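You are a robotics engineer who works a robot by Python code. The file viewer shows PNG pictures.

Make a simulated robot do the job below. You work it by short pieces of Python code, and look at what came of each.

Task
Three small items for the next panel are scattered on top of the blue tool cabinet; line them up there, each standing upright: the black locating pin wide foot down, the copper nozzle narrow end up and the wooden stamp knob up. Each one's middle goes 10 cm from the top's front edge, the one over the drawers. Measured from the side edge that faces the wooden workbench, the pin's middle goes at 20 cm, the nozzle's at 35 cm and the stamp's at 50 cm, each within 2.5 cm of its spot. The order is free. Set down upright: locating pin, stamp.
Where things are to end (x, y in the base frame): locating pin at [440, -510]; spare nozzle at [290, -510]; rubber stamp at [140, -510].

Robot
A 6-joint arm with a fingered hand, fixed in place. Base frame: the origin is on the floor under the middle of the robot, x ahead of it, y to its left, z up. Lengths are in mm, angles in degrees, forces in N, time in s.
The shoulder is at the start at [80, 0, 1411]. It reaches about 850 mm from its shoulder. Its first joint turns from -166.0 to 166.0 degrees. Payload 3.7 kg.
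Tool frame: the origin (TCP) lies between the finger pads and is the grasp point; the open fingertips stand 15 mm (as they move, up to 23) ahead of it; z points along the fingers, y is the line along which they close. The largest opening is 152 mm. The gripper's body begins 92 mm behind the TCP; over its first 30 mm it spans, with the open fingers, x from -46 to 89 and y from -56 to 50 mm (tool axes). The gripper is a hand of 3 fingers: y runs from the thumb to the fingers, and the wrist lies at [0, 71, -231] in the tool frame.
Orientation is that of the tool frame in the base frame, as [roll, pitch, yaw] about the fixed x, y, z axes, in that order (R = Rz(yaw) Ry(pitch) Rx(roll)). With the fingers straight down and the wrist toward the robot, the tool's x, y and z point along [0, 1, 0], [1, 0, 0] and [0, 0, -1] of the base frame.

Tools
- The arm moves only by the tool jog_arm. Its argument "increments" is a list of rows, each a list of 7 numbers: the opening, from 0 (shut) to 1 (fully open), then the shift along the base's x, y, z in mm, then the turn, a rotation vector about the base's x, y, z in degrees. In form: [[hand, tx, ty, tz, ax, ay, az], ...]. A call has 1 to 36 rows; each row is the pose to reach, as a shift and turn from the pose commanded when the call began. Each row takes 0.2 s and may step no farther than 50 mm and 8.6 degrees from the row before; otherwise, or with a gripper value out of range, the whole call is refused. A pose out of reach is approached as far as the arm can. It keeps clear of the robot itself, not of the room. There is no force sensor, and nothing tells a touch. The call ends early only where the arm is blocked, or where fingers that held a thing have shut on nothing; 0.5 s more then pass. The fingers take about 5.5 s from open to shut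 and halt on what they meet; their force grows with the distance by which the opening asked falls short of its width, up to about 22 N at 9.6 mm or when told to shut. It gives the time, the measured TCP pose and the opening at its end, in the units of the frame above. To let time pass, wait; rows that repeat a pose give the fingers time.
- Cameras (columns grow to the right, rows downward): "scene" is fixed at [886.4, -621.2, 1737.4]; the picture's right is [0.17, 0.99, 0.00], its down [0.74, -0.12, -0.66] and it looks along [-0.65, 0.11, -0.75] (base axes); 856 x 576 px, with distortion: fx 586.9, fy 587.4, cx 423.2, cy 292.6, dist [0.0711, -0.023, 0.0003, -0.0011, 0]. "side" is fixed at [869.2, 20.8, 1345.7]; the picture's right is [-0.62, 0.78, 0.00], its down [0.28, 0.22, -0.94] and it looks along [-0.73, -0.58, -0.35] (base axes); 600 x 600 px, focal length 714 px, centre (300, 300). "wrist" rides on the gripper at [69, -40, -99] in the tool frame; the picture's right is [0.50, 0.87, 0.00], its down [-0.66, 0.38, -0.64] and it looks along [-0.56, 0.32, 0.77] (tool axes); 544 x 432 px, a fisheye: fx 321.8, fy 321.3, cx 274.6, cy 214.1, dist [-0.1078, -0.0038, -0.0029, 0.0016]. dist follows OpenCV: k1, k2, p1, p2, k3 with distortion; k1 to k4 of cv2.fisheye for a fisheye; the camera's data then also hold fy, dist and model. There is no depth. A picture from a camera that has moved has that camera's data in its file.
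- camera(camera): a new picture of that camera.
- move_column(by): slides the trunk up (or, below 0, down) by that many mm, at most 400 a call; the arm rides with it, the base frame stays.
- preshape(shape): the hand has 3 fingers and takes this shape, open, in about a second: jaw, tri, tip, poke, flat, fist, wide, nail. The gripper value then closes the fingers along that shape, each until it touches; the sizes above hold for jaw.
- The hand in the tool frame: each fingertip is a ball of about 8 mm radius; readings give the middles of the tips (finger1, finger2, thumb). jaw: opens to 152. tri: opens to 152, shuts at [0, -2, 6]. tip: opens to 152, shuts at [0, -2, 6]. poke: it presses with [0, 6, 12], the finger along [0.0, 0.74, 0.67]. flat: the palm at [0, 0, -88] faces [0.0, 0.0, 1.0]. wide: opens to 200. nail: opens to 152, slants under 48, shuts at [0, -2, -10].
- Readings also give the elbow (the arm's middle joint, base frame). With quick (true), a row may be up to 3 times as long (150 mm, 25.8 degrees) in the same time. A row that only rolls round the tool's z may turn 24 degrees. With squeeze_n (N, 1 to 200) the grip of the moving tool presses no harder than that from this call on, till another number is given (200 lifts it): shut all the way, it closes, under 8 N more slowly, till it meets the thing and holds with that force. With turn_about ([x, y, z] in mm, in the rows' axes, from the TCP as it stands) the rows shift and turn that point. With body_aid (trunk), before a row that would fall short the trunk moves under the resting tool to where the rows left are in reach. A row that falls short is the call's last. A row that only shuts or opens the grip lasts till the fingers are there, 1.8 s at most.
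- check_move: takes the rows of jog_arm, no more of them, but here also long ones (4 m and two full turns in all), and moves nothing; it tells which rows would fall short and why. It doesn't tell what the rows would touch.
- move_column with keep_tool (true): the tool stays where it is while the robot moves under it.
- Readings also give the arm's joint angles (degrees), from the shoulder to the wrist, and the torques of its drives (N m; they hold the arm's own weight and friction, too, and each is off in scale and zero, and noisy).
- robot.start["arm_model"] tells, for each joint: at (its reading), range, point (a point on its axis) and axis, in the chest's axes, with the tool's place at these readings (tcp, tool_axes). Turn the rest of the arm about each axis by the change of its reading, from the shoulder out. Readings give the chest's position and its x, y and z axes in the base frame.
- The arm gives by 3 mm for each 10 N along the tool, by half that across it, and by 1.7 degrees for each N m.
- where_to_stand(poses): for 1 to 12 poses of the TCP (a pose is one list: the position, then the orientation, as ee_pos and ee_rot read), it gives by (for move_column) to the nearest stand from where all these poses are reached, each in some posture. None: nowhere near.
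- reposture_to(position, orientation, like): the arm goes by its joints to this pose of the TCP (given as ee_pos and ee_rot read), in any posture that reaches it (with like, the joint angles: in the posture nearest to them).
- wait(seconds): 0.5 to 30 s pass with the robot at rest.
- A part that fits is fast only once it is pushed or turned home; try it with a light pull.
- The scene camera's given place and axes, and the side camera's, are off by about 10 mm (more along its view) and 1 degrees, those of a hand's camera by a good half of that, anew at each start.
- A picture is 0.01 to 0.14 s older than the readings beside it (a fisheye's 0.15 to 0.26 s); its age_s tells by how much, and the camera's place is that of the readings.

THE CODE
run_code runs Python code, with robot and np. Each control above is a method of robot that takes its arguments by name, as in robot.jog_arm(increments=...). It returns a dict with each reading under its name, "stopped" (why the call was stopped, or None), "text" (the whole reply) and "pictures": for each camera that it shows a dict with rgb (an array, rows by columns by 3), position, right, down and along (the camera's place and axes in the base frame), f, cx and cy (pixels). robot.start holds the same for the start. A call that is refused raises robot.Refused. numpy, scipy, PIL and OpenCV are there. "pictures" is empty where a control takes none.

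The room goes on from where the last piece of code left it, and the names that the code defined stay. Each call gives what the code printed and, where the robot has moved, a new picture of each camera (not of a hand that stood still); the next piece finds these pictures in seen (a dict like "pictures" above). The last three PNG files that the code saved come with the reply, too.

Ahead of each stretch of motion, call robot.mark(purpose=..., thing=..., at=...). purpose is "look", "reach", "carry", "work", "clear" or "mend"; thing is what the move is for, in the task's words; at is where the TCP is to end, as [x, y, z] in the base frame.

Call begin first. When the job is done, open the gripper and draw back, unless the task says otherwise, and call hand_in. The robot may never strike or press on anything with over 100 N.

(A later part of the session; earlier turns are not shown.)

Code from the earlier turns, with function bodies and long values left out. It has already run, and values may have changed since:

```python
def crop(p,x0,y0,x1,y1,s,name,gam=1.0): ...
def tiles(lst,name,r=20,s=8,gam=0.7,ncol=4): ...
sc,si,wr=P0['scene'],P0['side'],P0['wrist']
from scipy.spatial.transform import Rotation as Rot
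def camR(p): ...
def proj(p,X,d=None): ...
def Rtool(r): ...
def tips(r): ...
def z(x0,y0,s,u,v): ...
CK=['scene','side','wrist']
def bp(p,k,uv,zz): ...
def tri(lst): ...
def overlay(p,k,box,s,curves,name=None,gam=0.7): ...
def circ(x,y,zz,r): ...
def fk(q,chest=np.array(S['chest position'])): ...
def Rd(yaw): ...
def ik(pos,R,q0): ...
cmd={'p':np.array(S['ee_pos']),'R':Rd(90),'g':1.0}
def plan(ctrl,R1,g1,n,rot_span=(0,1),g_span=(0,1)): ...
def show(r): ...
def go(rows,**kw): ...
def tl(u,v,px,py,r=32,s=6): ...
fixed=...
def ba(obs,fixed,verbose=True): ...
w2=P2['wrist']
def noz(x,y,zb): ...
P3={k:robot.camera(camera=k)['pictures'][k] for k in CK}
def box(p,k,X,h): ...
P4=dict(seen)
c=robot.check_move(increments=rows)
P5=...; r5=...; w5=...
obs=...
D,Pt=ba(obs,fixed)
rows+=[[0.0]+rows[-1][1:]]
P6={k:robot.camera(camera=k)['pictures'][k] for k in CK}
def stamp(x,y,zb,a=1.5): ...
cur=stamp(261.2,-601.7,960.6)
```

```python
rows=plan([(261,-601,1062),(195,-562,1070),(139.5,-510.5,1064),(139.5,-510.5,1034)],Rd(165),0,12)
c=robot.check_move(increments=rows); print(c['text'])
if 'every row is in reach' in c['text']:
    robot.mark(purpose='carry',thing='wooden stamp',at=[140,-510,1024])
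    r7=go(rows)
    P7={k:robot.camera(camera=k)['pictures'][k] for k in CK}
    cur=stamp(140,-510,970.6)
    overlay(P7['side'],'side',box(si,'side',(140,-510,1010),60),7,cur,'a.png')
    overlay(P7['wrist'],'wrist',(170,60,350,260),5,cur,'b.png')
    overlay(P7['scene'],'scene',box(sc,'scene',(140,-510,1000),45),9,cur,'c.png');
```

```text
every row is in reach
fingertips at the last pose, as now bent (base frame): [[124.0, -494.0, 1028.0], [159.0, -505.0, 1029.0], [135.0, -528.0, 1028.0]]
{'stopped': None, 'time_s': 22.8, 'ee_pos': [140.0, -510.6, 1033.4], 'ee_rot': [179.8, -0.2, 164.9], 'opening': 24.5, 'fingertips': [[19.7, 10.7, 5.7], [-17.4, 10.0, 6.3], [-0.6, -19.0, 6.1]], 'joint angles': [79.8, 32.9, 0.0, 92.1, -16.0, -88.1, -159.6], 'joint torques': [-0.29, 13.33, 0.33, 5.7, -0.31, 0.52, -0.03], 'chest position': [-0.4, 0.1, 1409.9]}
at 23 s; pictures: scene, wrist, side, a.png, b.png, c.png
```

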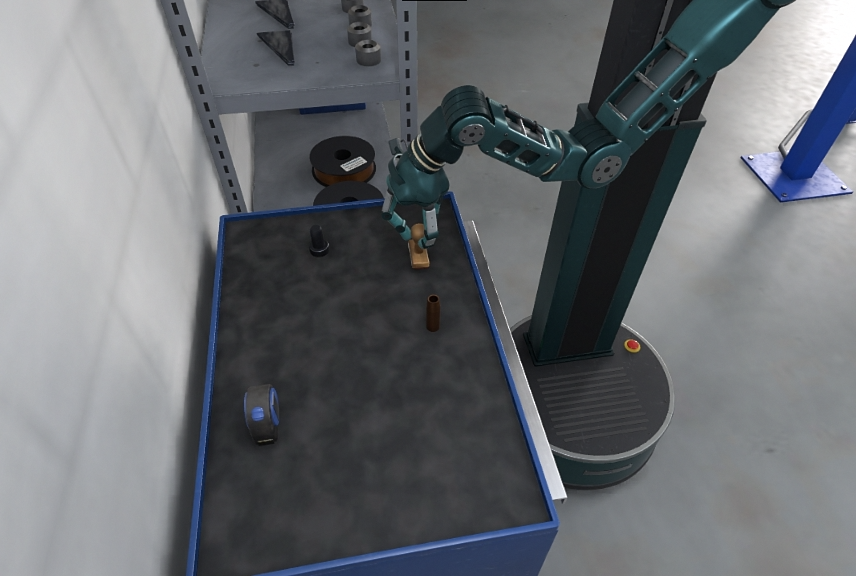

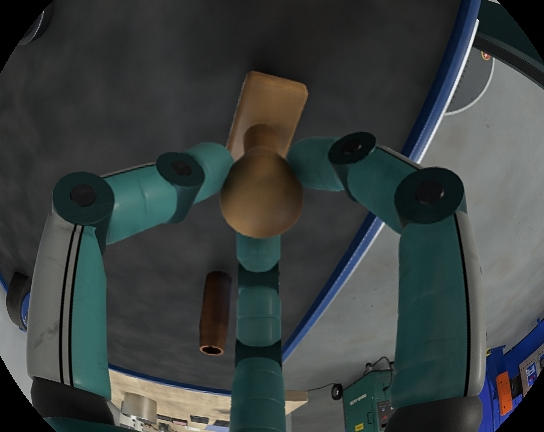

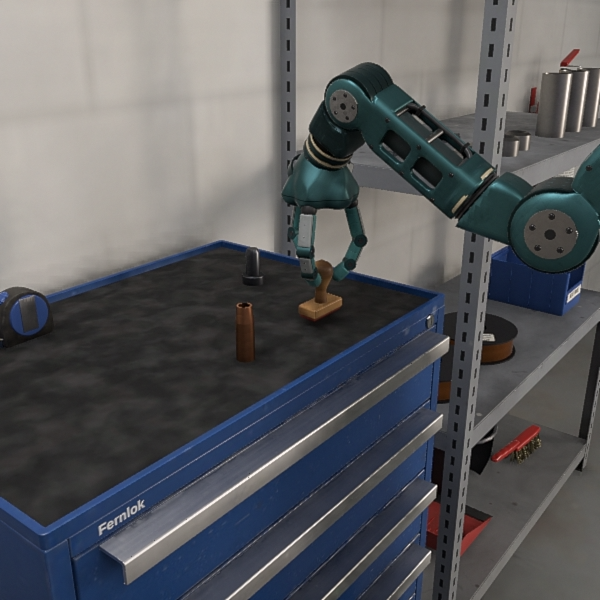

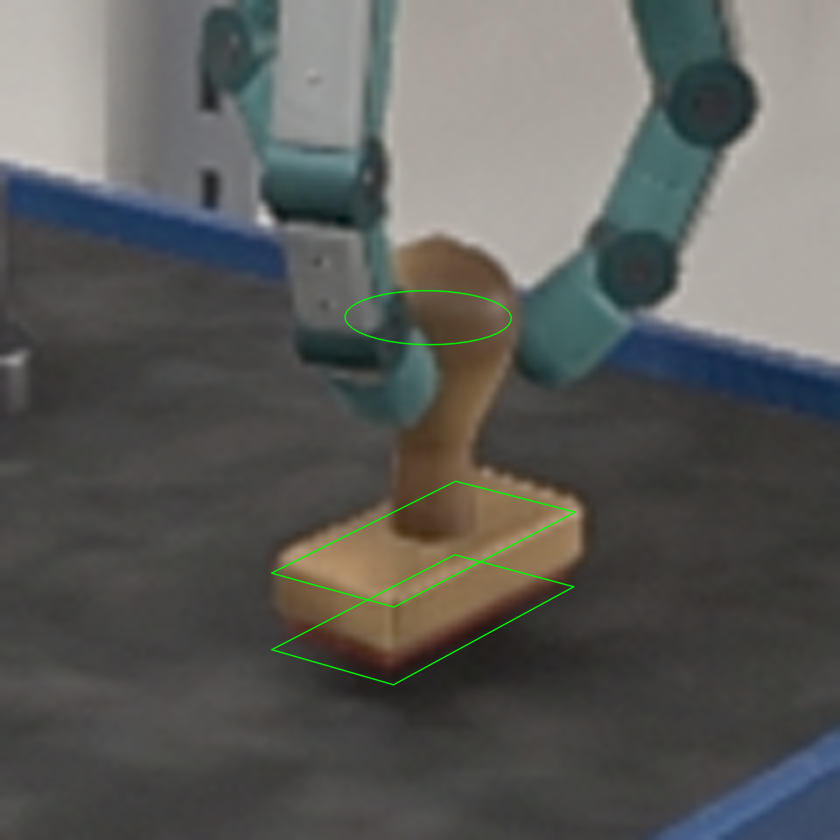

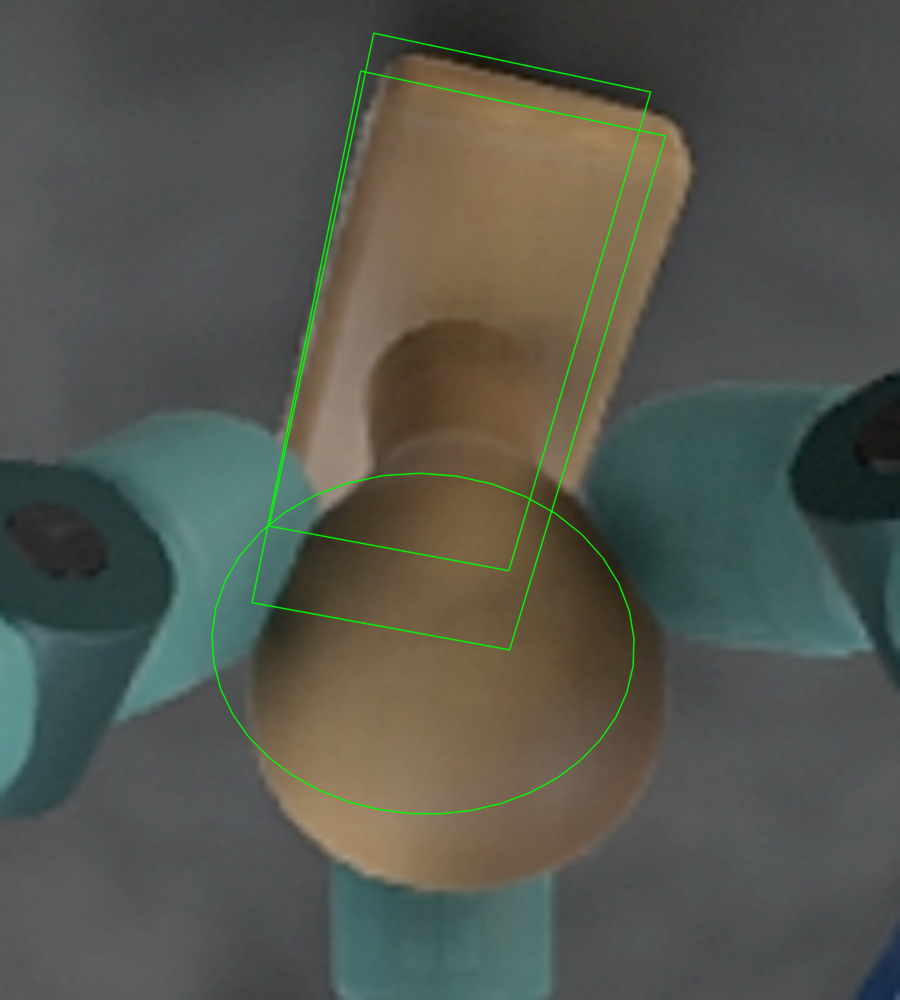

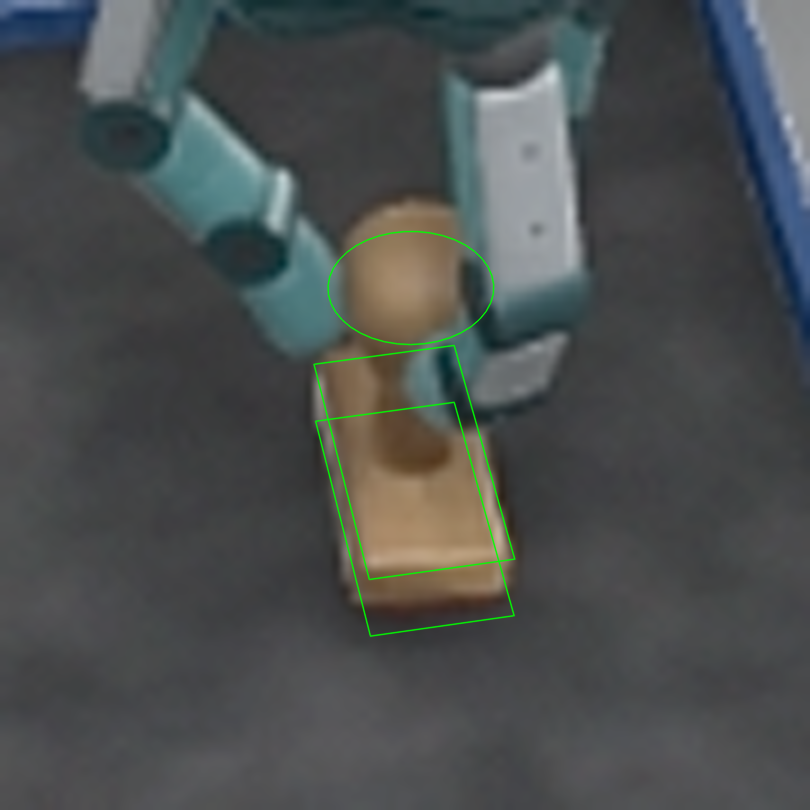

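```python
r=go(plan([(140,-510.7,1023.0)],Rd(165),0,4))
robot.mark(purpose='clear',thing='wooden stamp',at=[140,-511,1075])
r8=go([[64/152,0,0,0,0,0,0]])
def Rt(yaw,t): return Rot.from_euler('x',-t,degrees=True).as_matrix()@Rd(yaw)
print(Rt(165,8)[:,2])
for t in (6,8,10,13,15):
  for dz,zz in ((0,1075),(0,1003),(-72,1003),(-72,1090)):
    q,c=ik(np.array([78.3,-686.5,zz-dz]),Rt(165,t),np.array([88,50,0,55,-15,-60,-160.])); print(t,dz,zz,q.round(0),round(c,1))
```

```text
{'stopped': None, 'time_s': 24.1, 'ee_pos': [139.3, -509.8, 1021.2], 'ee_rot': [179.8, -0.2, 164.9], 'opening': 23.1, 'fingertips': [[17.1, 10.1, 4.9], [-14.6, 9.1, 4.8], [0.0, -16.8, 4.9]], 'joint angles': [79.9, 32.1, 0.0, 90.8, -16.0, -86.0, -159.1], 'joint torques': [0.22, 13.96, 0.49, 5.31, -0.31, 0.52, -0.03], 'chest position': [-0.4, 0.2, 1409.9]}
{'stopped': None, 'time_s': 25.5, 'ee_pos': [139.3, -509.8, 1021.6], 'ee_rot': [179.8, -0.2, 164.9], 'opening': 63.9, 'fingertips': [[35.5, 20.6, 6.0], [-33.8, 19.7, 5.9], [-0.3, -40.0, 6.1]], 'joint angles': [79.9, 32.1, 0.0, 90.8, -16.0, -86.1, -159.1], 'joint torques': [-0.08, 13.48, 0.4, 5.58, -0.32, 0.57, -0.03], 'chest position': [-0.4, 0.2, 1409.9]}
[ 3.16961915e-17 -1.39173101e-01 -9.90268069e-01]
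6 0 1075 [  88.   70.    0.   21.  -15.  -47. -157.] 0.0
6 0 1003 [  88.   67.    0.   14.  -19.  -35. -152.] 94.2
6 -72 1003 [  88.   70.    0.   21.  -15.  -47. -157.] 0.0
6 -72 1090 [  88.   72.    0.   36.  -12.  -64. -162.] 0.0
8 0 1075 [  88.   65.    0.   33.  -14.  -51. -158.] 0.0
8 0 1003 [  88.   66.    0.   14.  -20.  -34. -151.] 35.3
8 -72 1003 [  88.   65.    0.   33.  -14.  -51. -158.] 0.0
8 -72 1090 [  88.   69.    0.   42.  -12.  -65. -162.] 0.0
10 0 1075 [  88.   61.    0.   39.  -14.  -53. -159.] 0.0
10 0 1003 [  88.   66.    0.   14.  -21.  -32. -149.] 5.1
10 -72 1003 [  88.   61.    0.   39.  -14.  -53. -159.] 0.0
10 -72 1090 [  88.   66.    0.   48.  -12.  -65. -162.] 0.0
13 0 1075 [  88.   57.    0.   47.  -14.  -53. -159.] 0.0
13 0 1003 [  88.   59.    0.   28.  -19.  -36. -152.] 0.0
13 -72 1003 [  88.   57.    0.   47.  -14.  -53. -159.] 0.0
13 -72 1090 [  88.   63.    0.   54.  -12.  -65. -162.] 0.0
15 0 1075 [  88.   55.    0.   50.  -14.  -53. -159.] 0.0
15 0 1003 [  88.   55.    0.   35.  -18.  -38. -153.] 0.0
15 -72 1003 [  88.   55.    0.   50.  -14.  -53. -159.] 0.0
15 -72 1090 [  88.   61.    0.   58.  -12.  -65. -162.] 0.0
at 25 s; pictures: scene, wrist, side
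```

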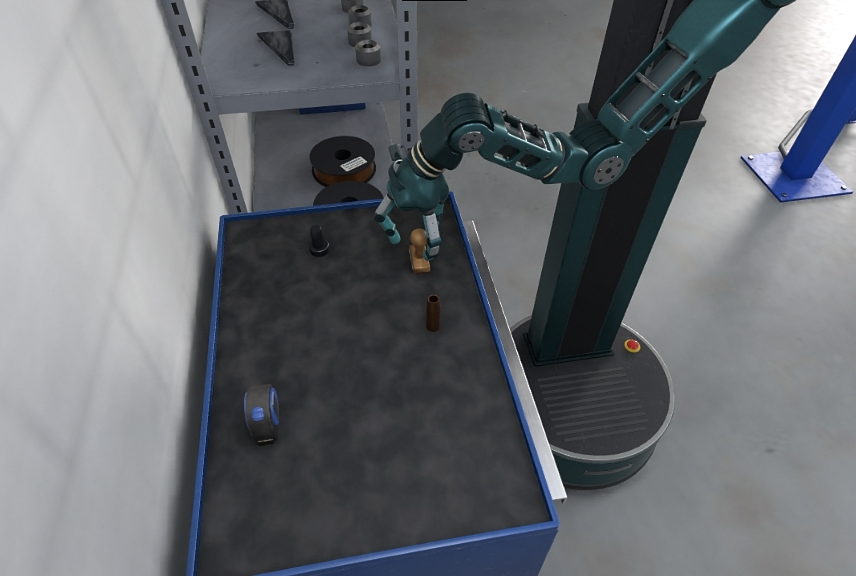

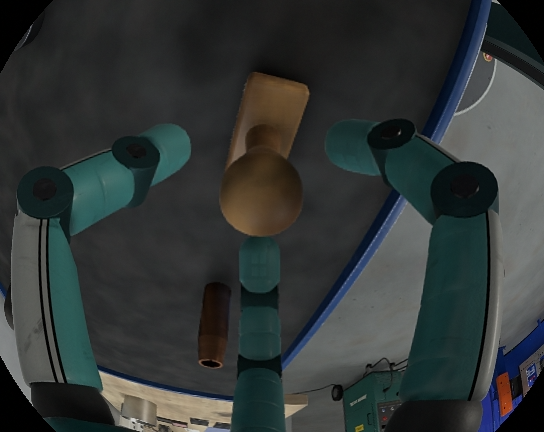

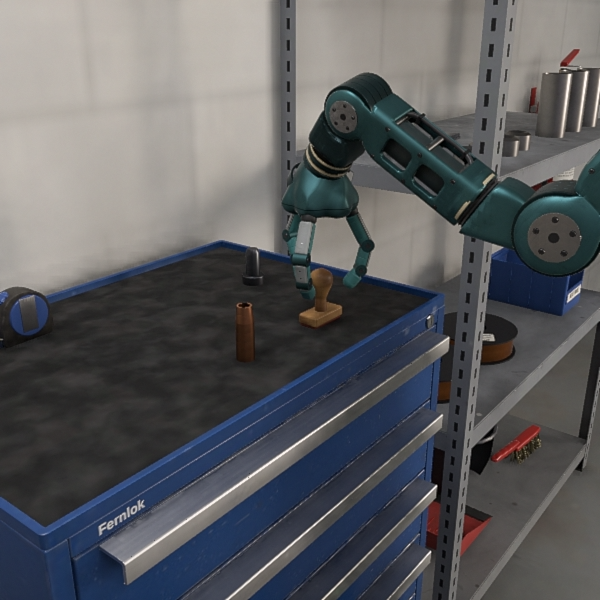

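```python
rows=plan([(140,-510.7,1060),(139,-513,1092),(80,-680,1096),(78,-686,1080)],Rt(165,7),60/152,13,rot_span=(.3,.85),g_span=(.6,.7))
print(np.round([cmd['p']+r[1:4] for r in rows]))
c=robot.check_move(increments=rows); print(c['text'])
if 'every row is in reach' in c['text']:
    robot.mark(purpose='reach',thing='black locating pin',at=[78,-686,1004])
    r9=go(rows)
    P9={k:robot.camera(camera=k)['pictures'][k] for k in CK}; w9=P9['wrist']
    def pin(x,y,zb): return [circ(x,y,zb,17),circ(x,y,zb+13,17),circ(x,y,zb+50,10.5),circ(x,y,zb+56.5,7)]
    print(proj(w9,Pt['ptop'],D['wrist']))
    overlay(w9,'wrist',(190,40,330,170),6,pin(78.3,-687,960.7),'b.png');
```

```text
[[ 140. -511. 1027.]
 [ 140. -511. 1039.]
 [ 140. -511. 1056.]
 [ 139. -513. 1078.]
 [ 132. -534. 1089.]
 [ 122. -560. 1092.]
 [ 113. -587. 1094.]
 [ 104. -613. 1094.]
 [  95. -637. 1094.]
 [  88. -658. 1092.]
 [  82. -674. 1088.]
 [  79. -684. 1083.]
 [  78. -686. 1080.]]
every row is in reach
fingertips at the last pose, as now bent (base frame): [[50.0, -658.0, 1071.0], [117.0, -676.0, 1073.0], [68.0, -725.0, 1079.0]]
{'stopped': None, 'time_s': 28.3, 'ee_pos': [77.8, -685.5, 1079.6], 'ee_rot': [-173.5, 2.1, 165.1], 'opening': 59.1, 'fingertips': [[32.5, 19.6, 5.7], [-33.1, 19.1, 6.6], [-0.3, -38.6, 5.9]], 'joint angles': [88.5, 65.9, 0.0, 31.2, -13.3, -52.3, -158.9], 'joint torques': [-0.22, 18.14, 0.43, 6.05, -0.37, 0.65, -0.01], 'chest position': [-0.4, 0.1, 1409.9]}
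[272.48503515 125.58697542]
at 28 s; pictures: scene, wrist, side, b.png
```

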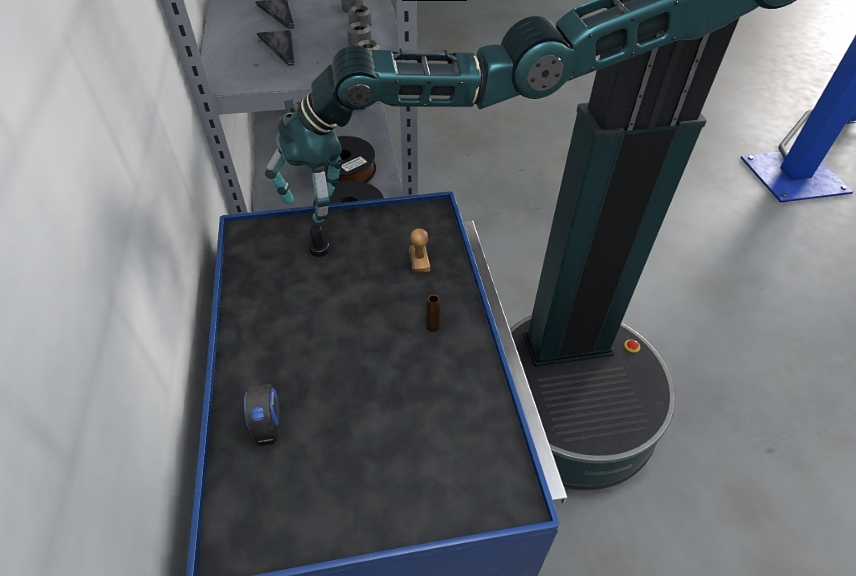

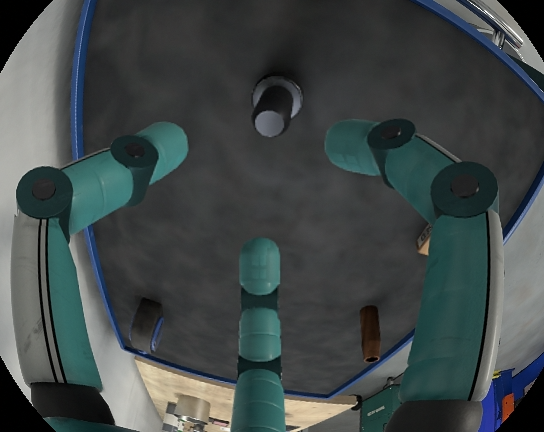

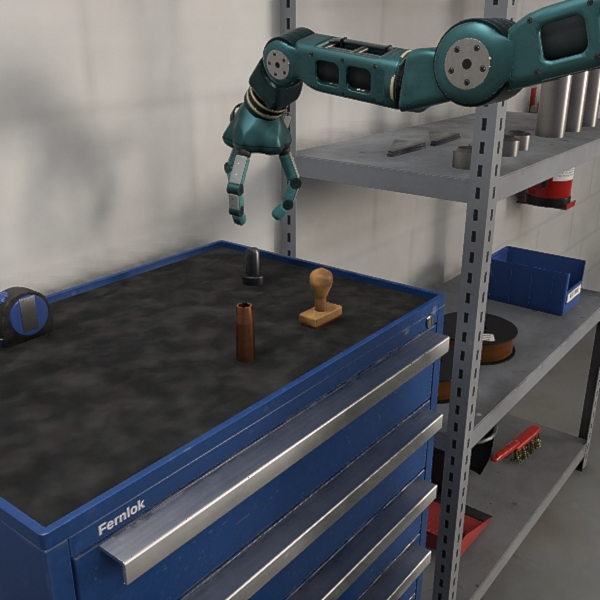

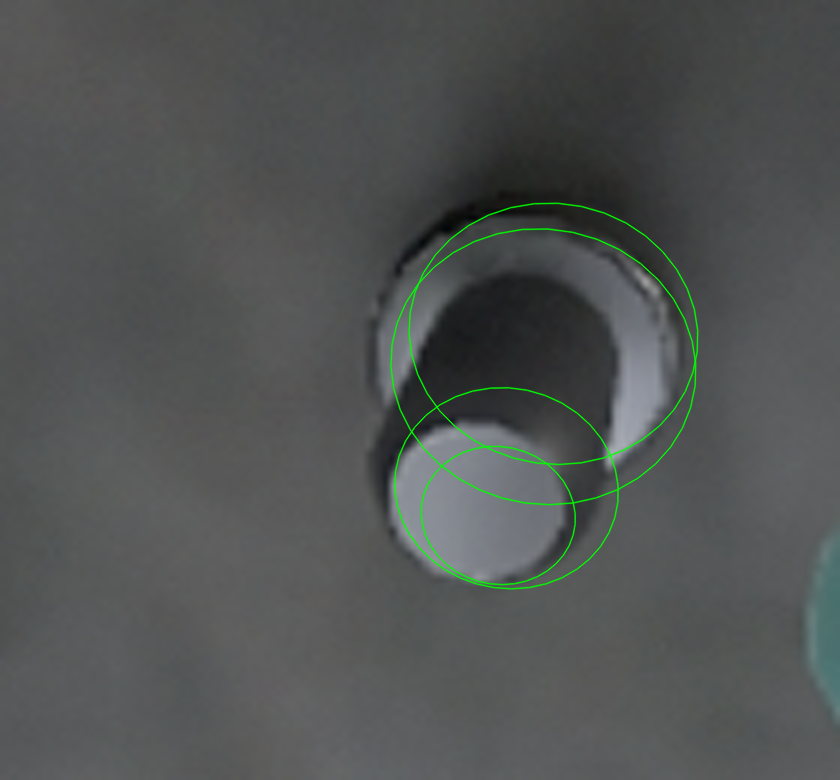

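```python
obs+=[('ptop','wrist',w9,z(190,40,6,477,500))]
D,Pt=ba(obs,fixed)
print((w9['position']-r9['ee_pos'])@Rtool(r9))
robot.mark(purpose='reach',thing='black locating pin',at=[78,-686,1004])
r10=robot.move_column(by=-76); show(r10); cmd['p']=cmd['p']+[0,0,-76]
P10={k:robot.camera(camera=k)['pictures'][k] for k in CK}; w10=P10['wrist']
cur=pin(*Pt['ptop'][:2],960.7)
overlay(w10,'wrist',(150,100,370,290),5,cur,'b.png');
overlay(P10['side'],'side',box(si,'side',(78,-687,1000),50),8,cur,'a.png');
```

```text
cost 19.870099177664553
scene [-5.04  6.39  4.95  0.29 -0.02  0.09]
side [  6.18   3.36 -10.08  -0.62   0.42   0.23]
wrist [ 4.61  3.75  7.24 -0.59  0.66  0.15]
[ 0.24  0.44 -0.1  -0.11  0.02  0.06]
[-0.   -0.34 -0.44  0.01 -0.06 -0.03]
[-0.36 -0.59  0.04  0.04 -0.02  0.  ]
[-0.86 -0.16 -0.15  0.02 -0.08 -0.03]
[ 0.18 -0.17  0.47  0.06  0.13 -0.02]
[ 0.65  0.56  0.16 -0.06  0.07  0.02]
cBL [ -31.1 -863.1  969. ] [1.5 1.9 1.2]
cFL [ -31.7 -418.   968.9] [1.2 0.8 1.1]
cFR [ 633.  -417.3  969.3] [2.1 1.5 1.3]
hL [   6.4 -377.7  925.2] [2.1 1.2 1.7]
hR [ 591.7 -376.4  926. ] [2.  1.6 1.7]
knob [ 261.6 -602.4 1023. ] [1.2 1.1 1.3]
n2 [ 290.9 -511.1 1031.2] [1.  1.  1.2]
ntop [   9.8 -557.6 1030.3] [1.  0.9 1. ]
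ptop [  78.4 -688.2 1017. ] [1.  1.2 1.1]
[  68.14828316  -39.22383618 -100.27139262]
{'stopped': None, 'time_s': 29.8, 'ee_pos': [79.3, -685.4, 1004.4], 'ee_rot': [-173.3, 1.9, 165.1], 'opening': 59.1, 'fingertips': [[32.5, 19.6, 5.7], [-33.1, 19.1, 6.6], [-0.3, -38.6, 5.9]], 'joint angles': [88.4, 65.8, 0.0, 31.7, -13.3, -52.5, -158.9], 'joint torques': [-0.26, 18.34, 0.34, 5.8, -0.3, 0.74, -0.01], 'chest position': [-0.0, -0.7, 1334.1]}
at 30 s; pictures: scene, wrist, side, b.png, a.png
```

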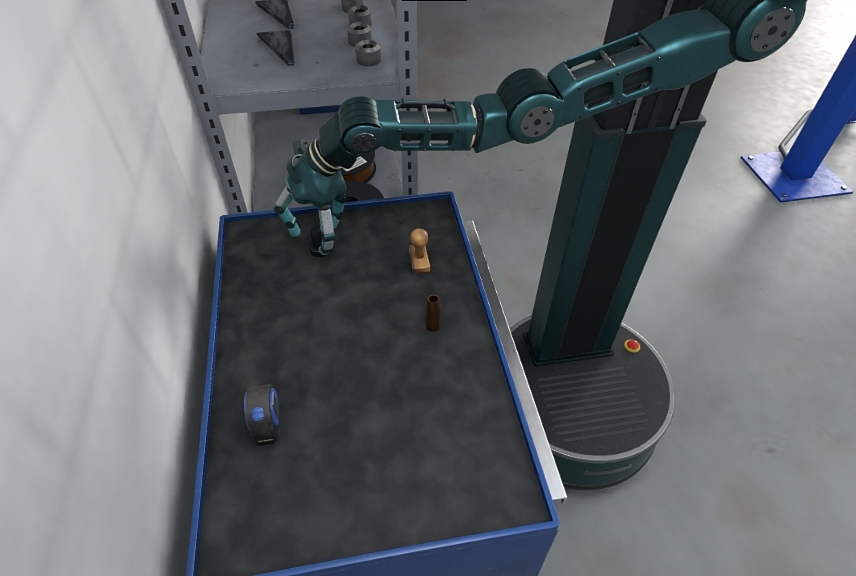

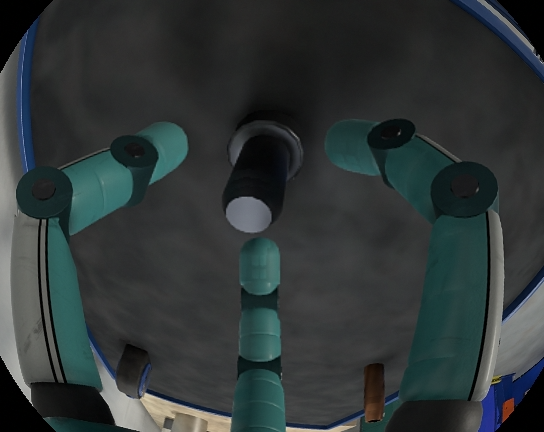

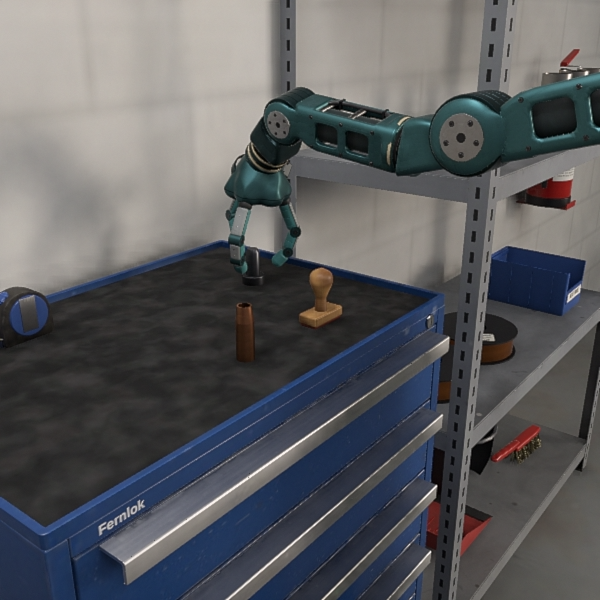

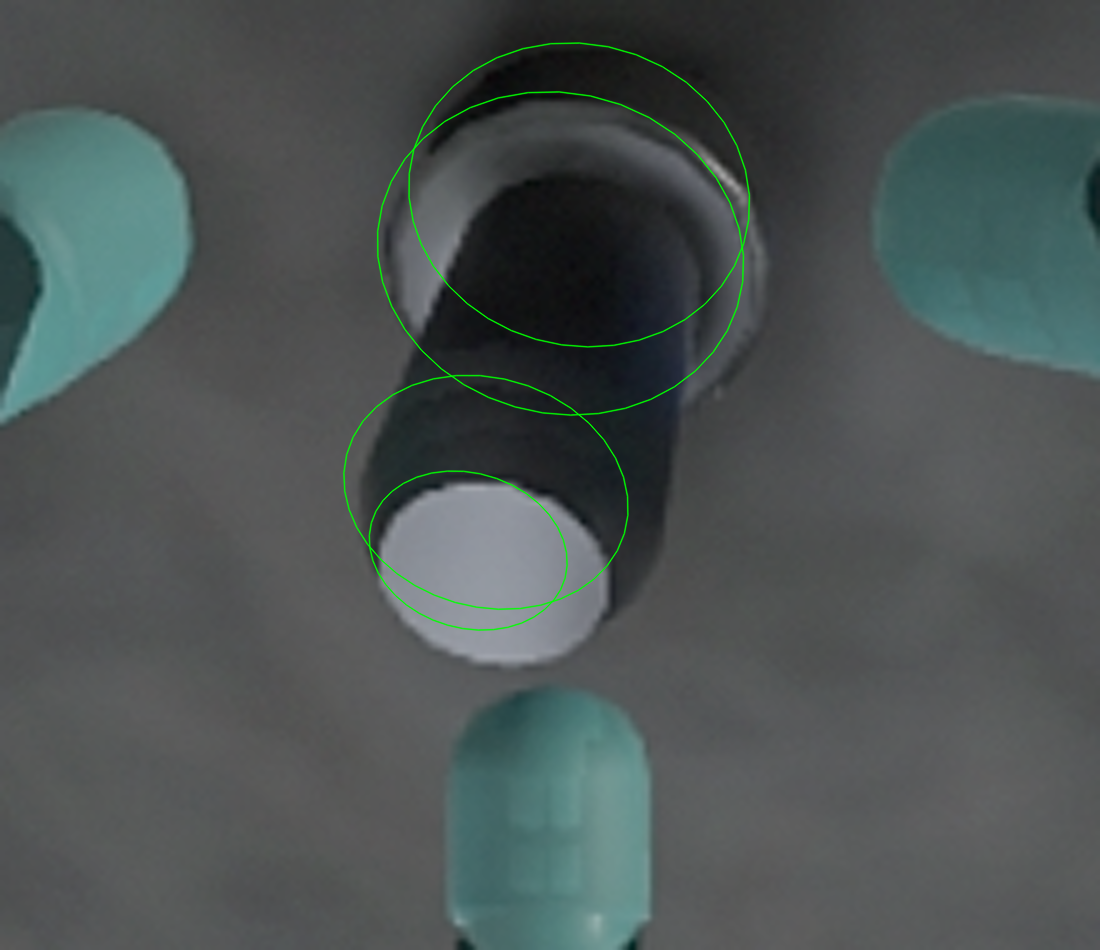

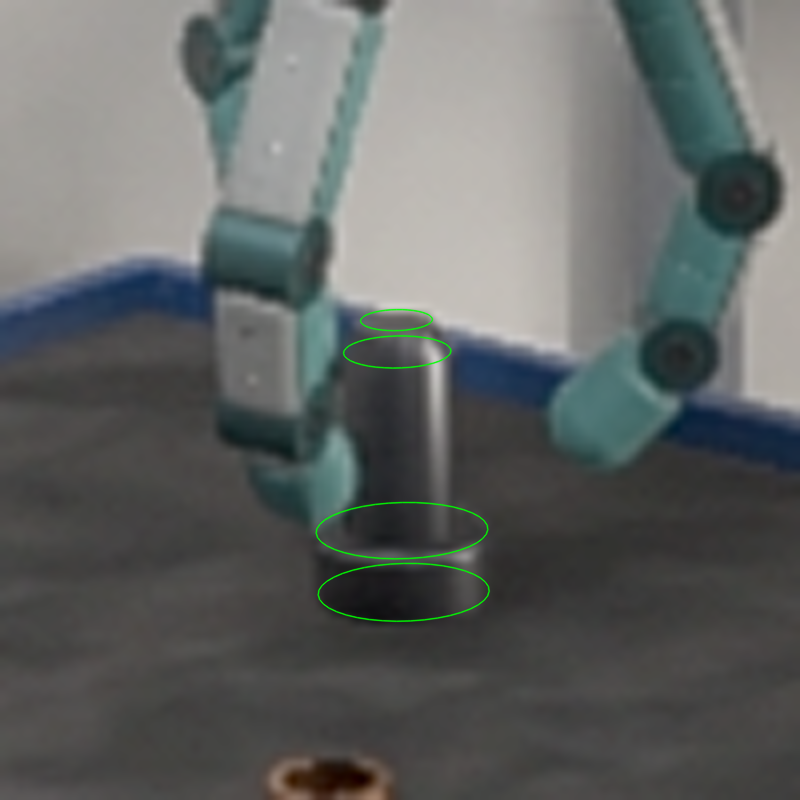

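```python
r11=go([[0,0,0,0,0,0,0]],squeeze_n=12)
P11={k:robot.camera(camera=k)['pictures'][k] for k in CK}
overlay(P11['wrist'],'wrist',(150,100,370,290),5,cur,'b.png');
overlay(P11['side'],'side',box(si,'side',(78,-687,1000),50),8,cur,'a.png');
print('tape',tri([('scene',sc,(262,410)),('wrist',w9,(147,325)),('side',si,(20,314))]))
for dyaw in (0,15,25):
    R1=Rot.from_euler('z',dyaw,degrees=True).as_matrix()@cmd['R']
    for p in [(290,-600,1080),(440,-510,1070),(440,-510,1004)]:
        q,c=ik(np.array(p)+[0,0,76],R1,np.array([60,50,0,55,-15,-60,-140.])); print(dyaw,p,q.round(0),round(c,1),fk(q)[2][3].round(0)-[0,0,76])
```

```text
{'stopped': None, 'time_s': 31.7, 'ee_pos': [78.8, -685.0, 1005.1], 'ee_rot': [-173.3, 1.9, 165.1], 'opening': 16.3, 'fingertips': [[15.7, 8.3, 5.6], [-14.9, 7.4, 6.2], [0.2, -16.5, 6.0]], 'joint angles': [88.4, 65.7, 0.0, 31.7, -13.3, -52.4, -158.9], 'joint torques': [0.04, 18.26, 0.24, 5.59, -0.38, 0.67, -0.07], 'chest position': [-0.0, -0.9, 1334.1]}
tape (array([ 422.93635509, -783.55390185,  990.47109509]), array([-1.73707593,  0.06291106,  0.05945157,  1.72021491,  1.32056009,
        1.43357296]))
0 (290, -600, 1080) [  66.   60.    0.   62.  -27.  -82. -146.] 0.0 [ 209. -284. 1193.]
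0 (440, -510, 1070) [  48.   61.    0.   58.  -37.  -88. -131.] 0.0 [ 292. -232. 1197.]
0 (440, -510, 1004) [  48.   56.    0.   53.  -38.  -80. -125.] 0.0 [ 284. -223. 1172.]
15 (290, -600, 1080) [  68.   58.    0.   67.  -15.  -80. -161.] 0.0 [ 195. -284. 1181.]
15 (440, -510, 1070) [  49.   57.    0.   66.  -27.  -84. -146.] 0.0 [ 278. -231. 1177.]
15 (440, -510, 1004) [  49.   52.    0.   62.  -28.  -76. -141.] 0.0 [ 268. -220. 1151.]
25 (290, -600, 1080) [  70.   57.    0.   68.   -6.  -79. -171.] 0.0 [ 185. -286. 1178.]
25 (440, -510, 1070) [  51.   55.    0.   70.  -20.  -82. -155.] 0.0 [ 269. -233. 1169.]
25 (440, -510, 1004) [  51.   50.    0.   66.  -20.  -74. -152.] 0.0 [ 258. -220. 1142.]
at 32 s; pictures: scene, wrist, side, b.png, a.png
```

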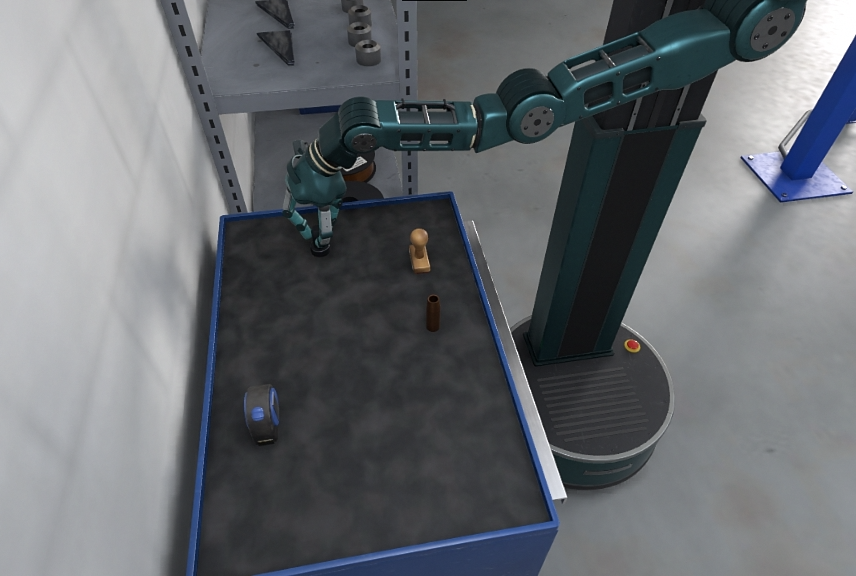

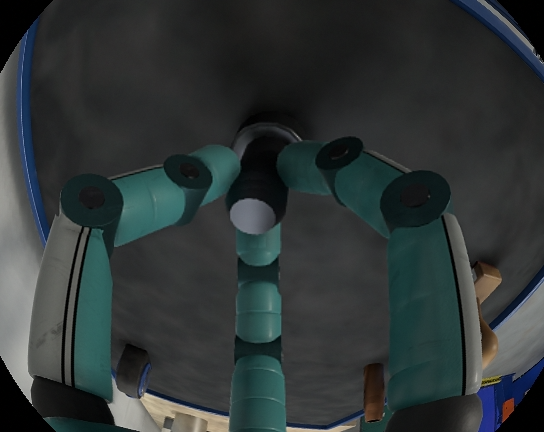

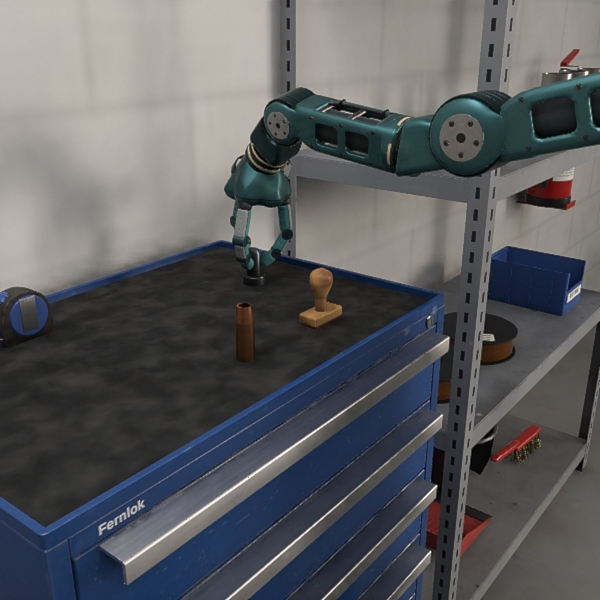

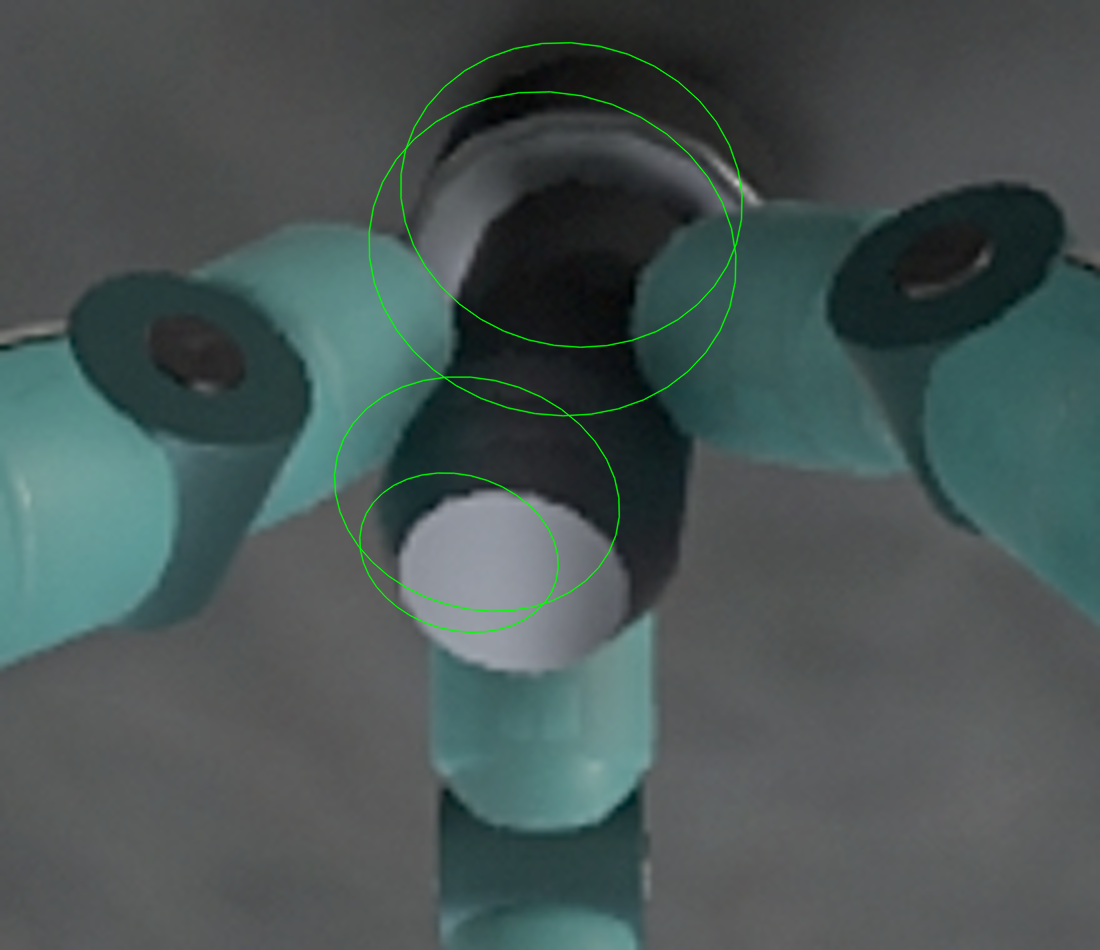

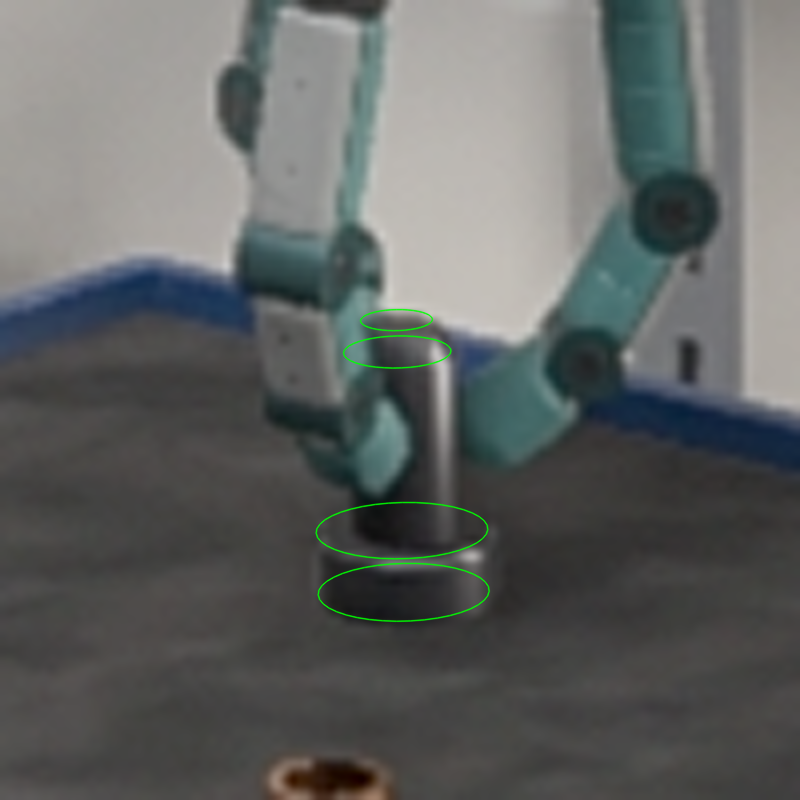

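```python
rows=plan([(78,-686,1068),(300,-635,1085),(439,-509,1075),(439,-509,1014)],cmd['R'].copy(),0,20)
print(np.round([cmd['p']+r[1:4] for r in rows]).tolist())
c=robot.check_move(increments=rows); print(c['text'])
if 'every row is in reach' in c['text']:
    robot.mark(purpose='carry',thing='black locating pin',at=[439,-509,1004])
    r12=go(rows)
    P12={k:robot.camera(camera=k)['pictures'][k] for k in CK}
    cur=pin(440,-510,970.7)
    overlay(P12['side'],'side',box(si,'side',(440,-510,1000),60),7,cur,'a.png')
    overlay(P12['wrist'],'wrist',(150,100,370,290),5,cur,'b.png')
    overlay(P12['scene'],'scene',box(sc,'scene',(440,-510,1000),45),9,cur,'c.png');
```

```text
[[78.0, -686.0, 1007.0], [79.0, -686.0, 1017.0], [85.0, -684.0, 1032.0], [98.0, -681.0, 1048.0], [118.0, -677.0, 1061.0], [145.0, -671.0, 1070.0], [176.0, -664.0, 1075.0], [208.0, -656.0, 1078.0], [242.0, -645.0, 1080.0], [275.0, -632.0, 1081.0], [308.0, -616.0, 1082.0], [338.0, -597.0, 1082.0], [364.0, -577.0, 1080.0], [388.0, -556.0, 1078.0], [408.0, -537.0, 1070.0], [424.0, -522.0, 1058.0], [434.0, -513.0, 1042.0], [438.0, -510.0, 1027.0], [439.0, -509.0, 1017.0], [439.0, -509.0, 1014.0]]
every row is in reach
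fingertips at the last pose, as now bent (base frame): [[426.0, -496.0, 1007.0], [456.0, -505.0, 1008.0], [435.0, -524.0, 1010.0]]
{'stopped': None, 'time_s': 36.2, 'ee_pos': [440.0, -507.7, 1014.4], 'ee_rot': [-173.3, 1.9, 165.1], 'opening': 16.3, 'fingertips': [[15.3, 9.6, 6.0], [-12.7, 9.1, 6.2], [0.8, -15.5, 5.4]], 'joint angles': [47.4, 55.9, 0.0, 55.5, -37.3, -82.3, -126.5], 'joint torques': [-0.32, 19.2, 0.32, 6.51, -0.92, 0.54, -0.06], 'chest position': [0.4, -1.0, 1334.1]}
at 36 s; pictures: scene, wrist, side, a.png, b.png, c.png
```

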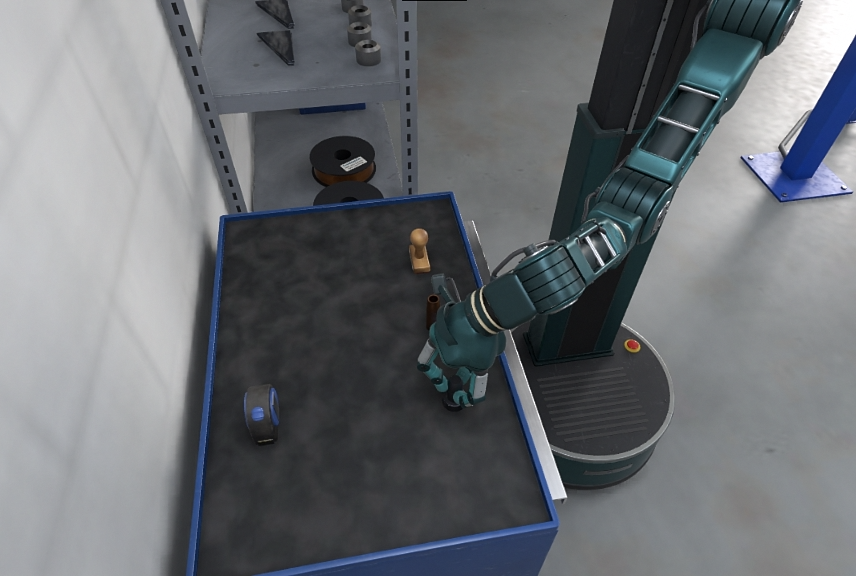

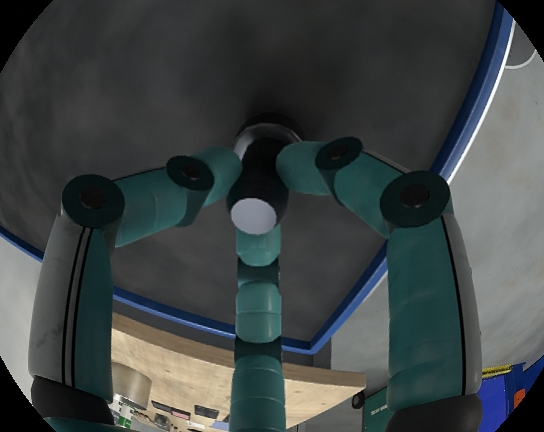

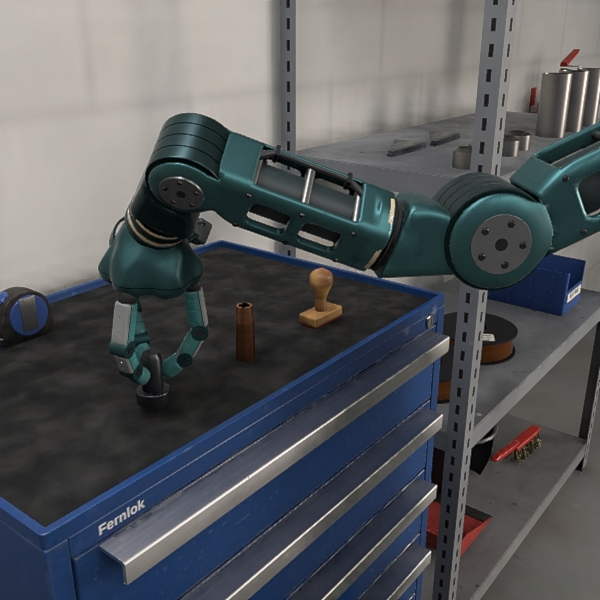

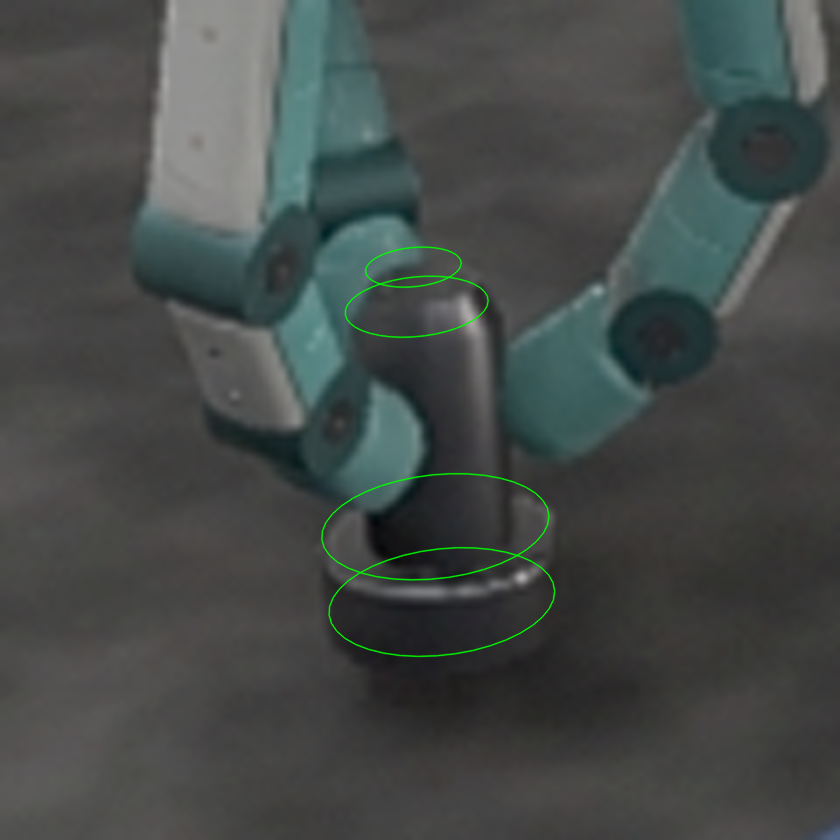

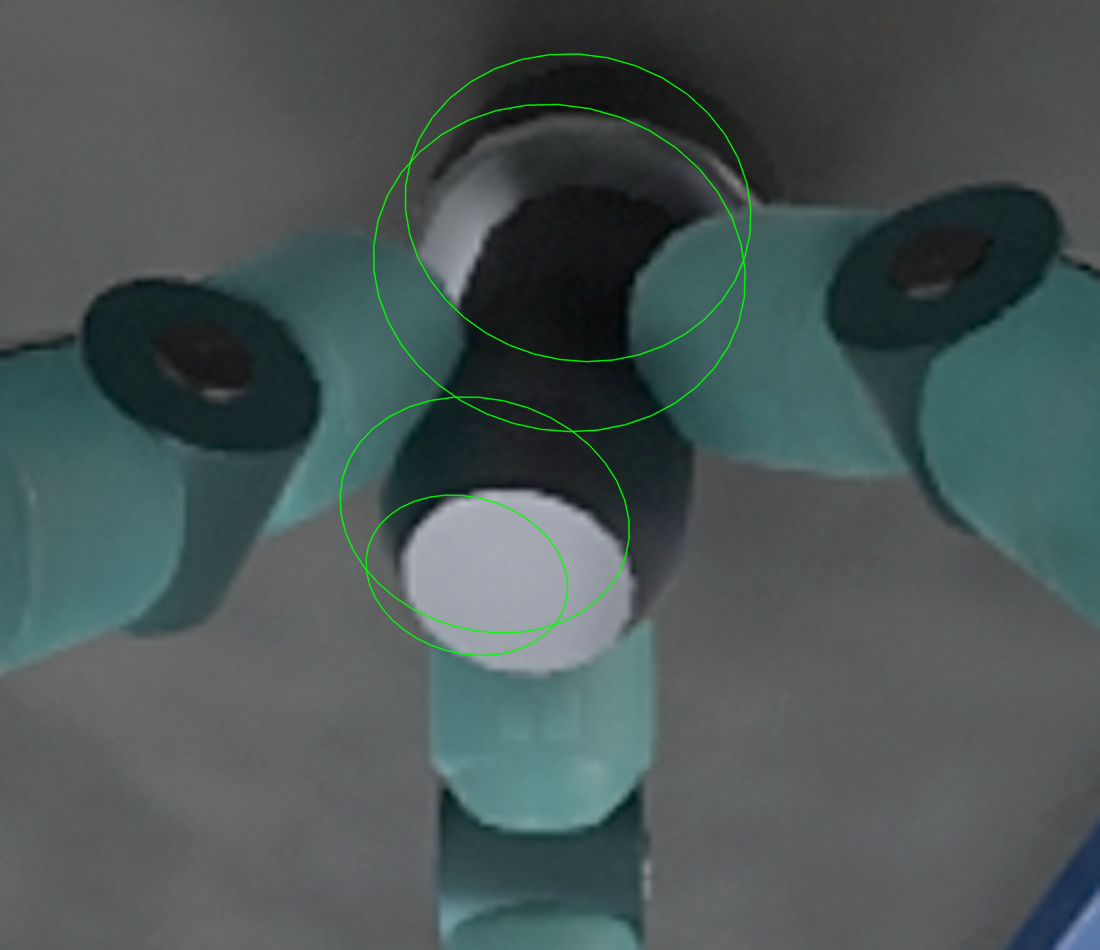

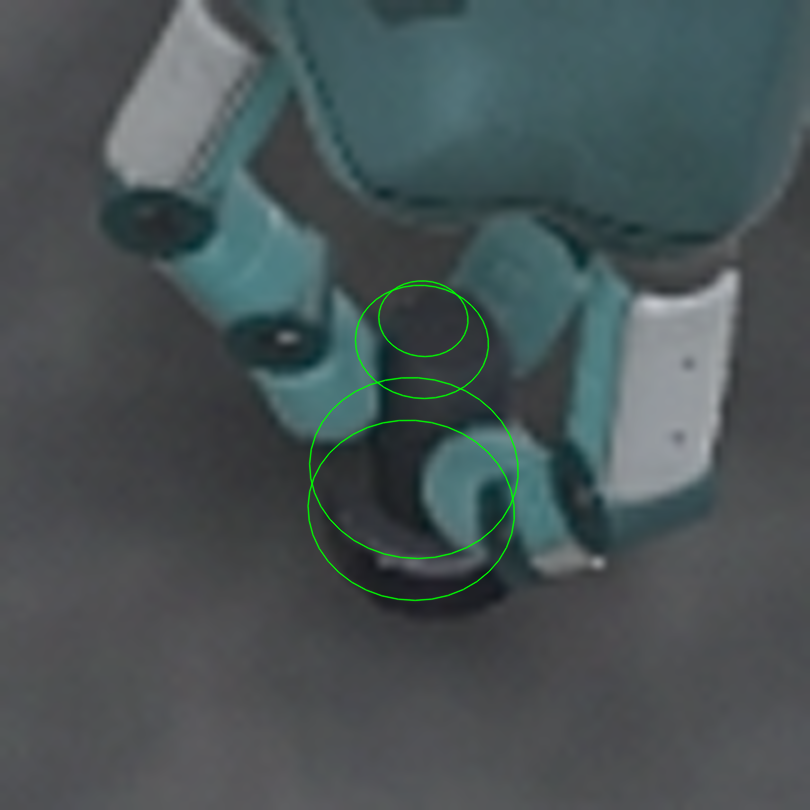

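```python
r=go(plan([(438.5,-510.5,1003.6)],cmd['R'].copy(),0,4))
robot.mark(purpose='clear',thing='black locating pin',at=[430,-495,1150])
r13=go([[64/152,0,0,0,0,0,0]])
```

```text
{'stopped': None, 'time_s': 37.5, 'ee_pos': [438.5, -509.6, 1004.1], 'ee_rot': [-173.3, 2.1, 165.1], 'opening': 17.3, 'fingertips': [[15.3, 9.6, 6.0], [-15.6, 7.6, 6.3], [0.0, -15.4, 4.5]], 'joint angles': [47.7, 55.3, 0.0, 54.6, -37.2, -81.0, -125.7], 'joint torques': [-0.21, 18.09, 0.16, 6.08, -0.92, 0.46, -0.09], 'chest position': [0.2, -0.9, 1334.2]}
{'stopped': None, 'time_s': 39.0, 'ee_pos': [438.5, -509.8, 1003.9], 'ee_rot': [-173.3, 2.0, 165.1], 'opening': 63.1, 'fingertips': [[34.7, 19.6, 7.2], [-35.5, 20.4, 6.6], [-0.5, -39.8, 5.5]], 'joint angles': [47.7, 55.4, 0.0, 54.3, -37.3, -80.9, -125.7], 'joint torques': [0.0, 17.35, 0.24, 5.52, -0.74, 0.47, -0.05], 'chest position': [0.1, -0.7, 1334.1]}
at 39 s; pictures: scene, wrist, side
```

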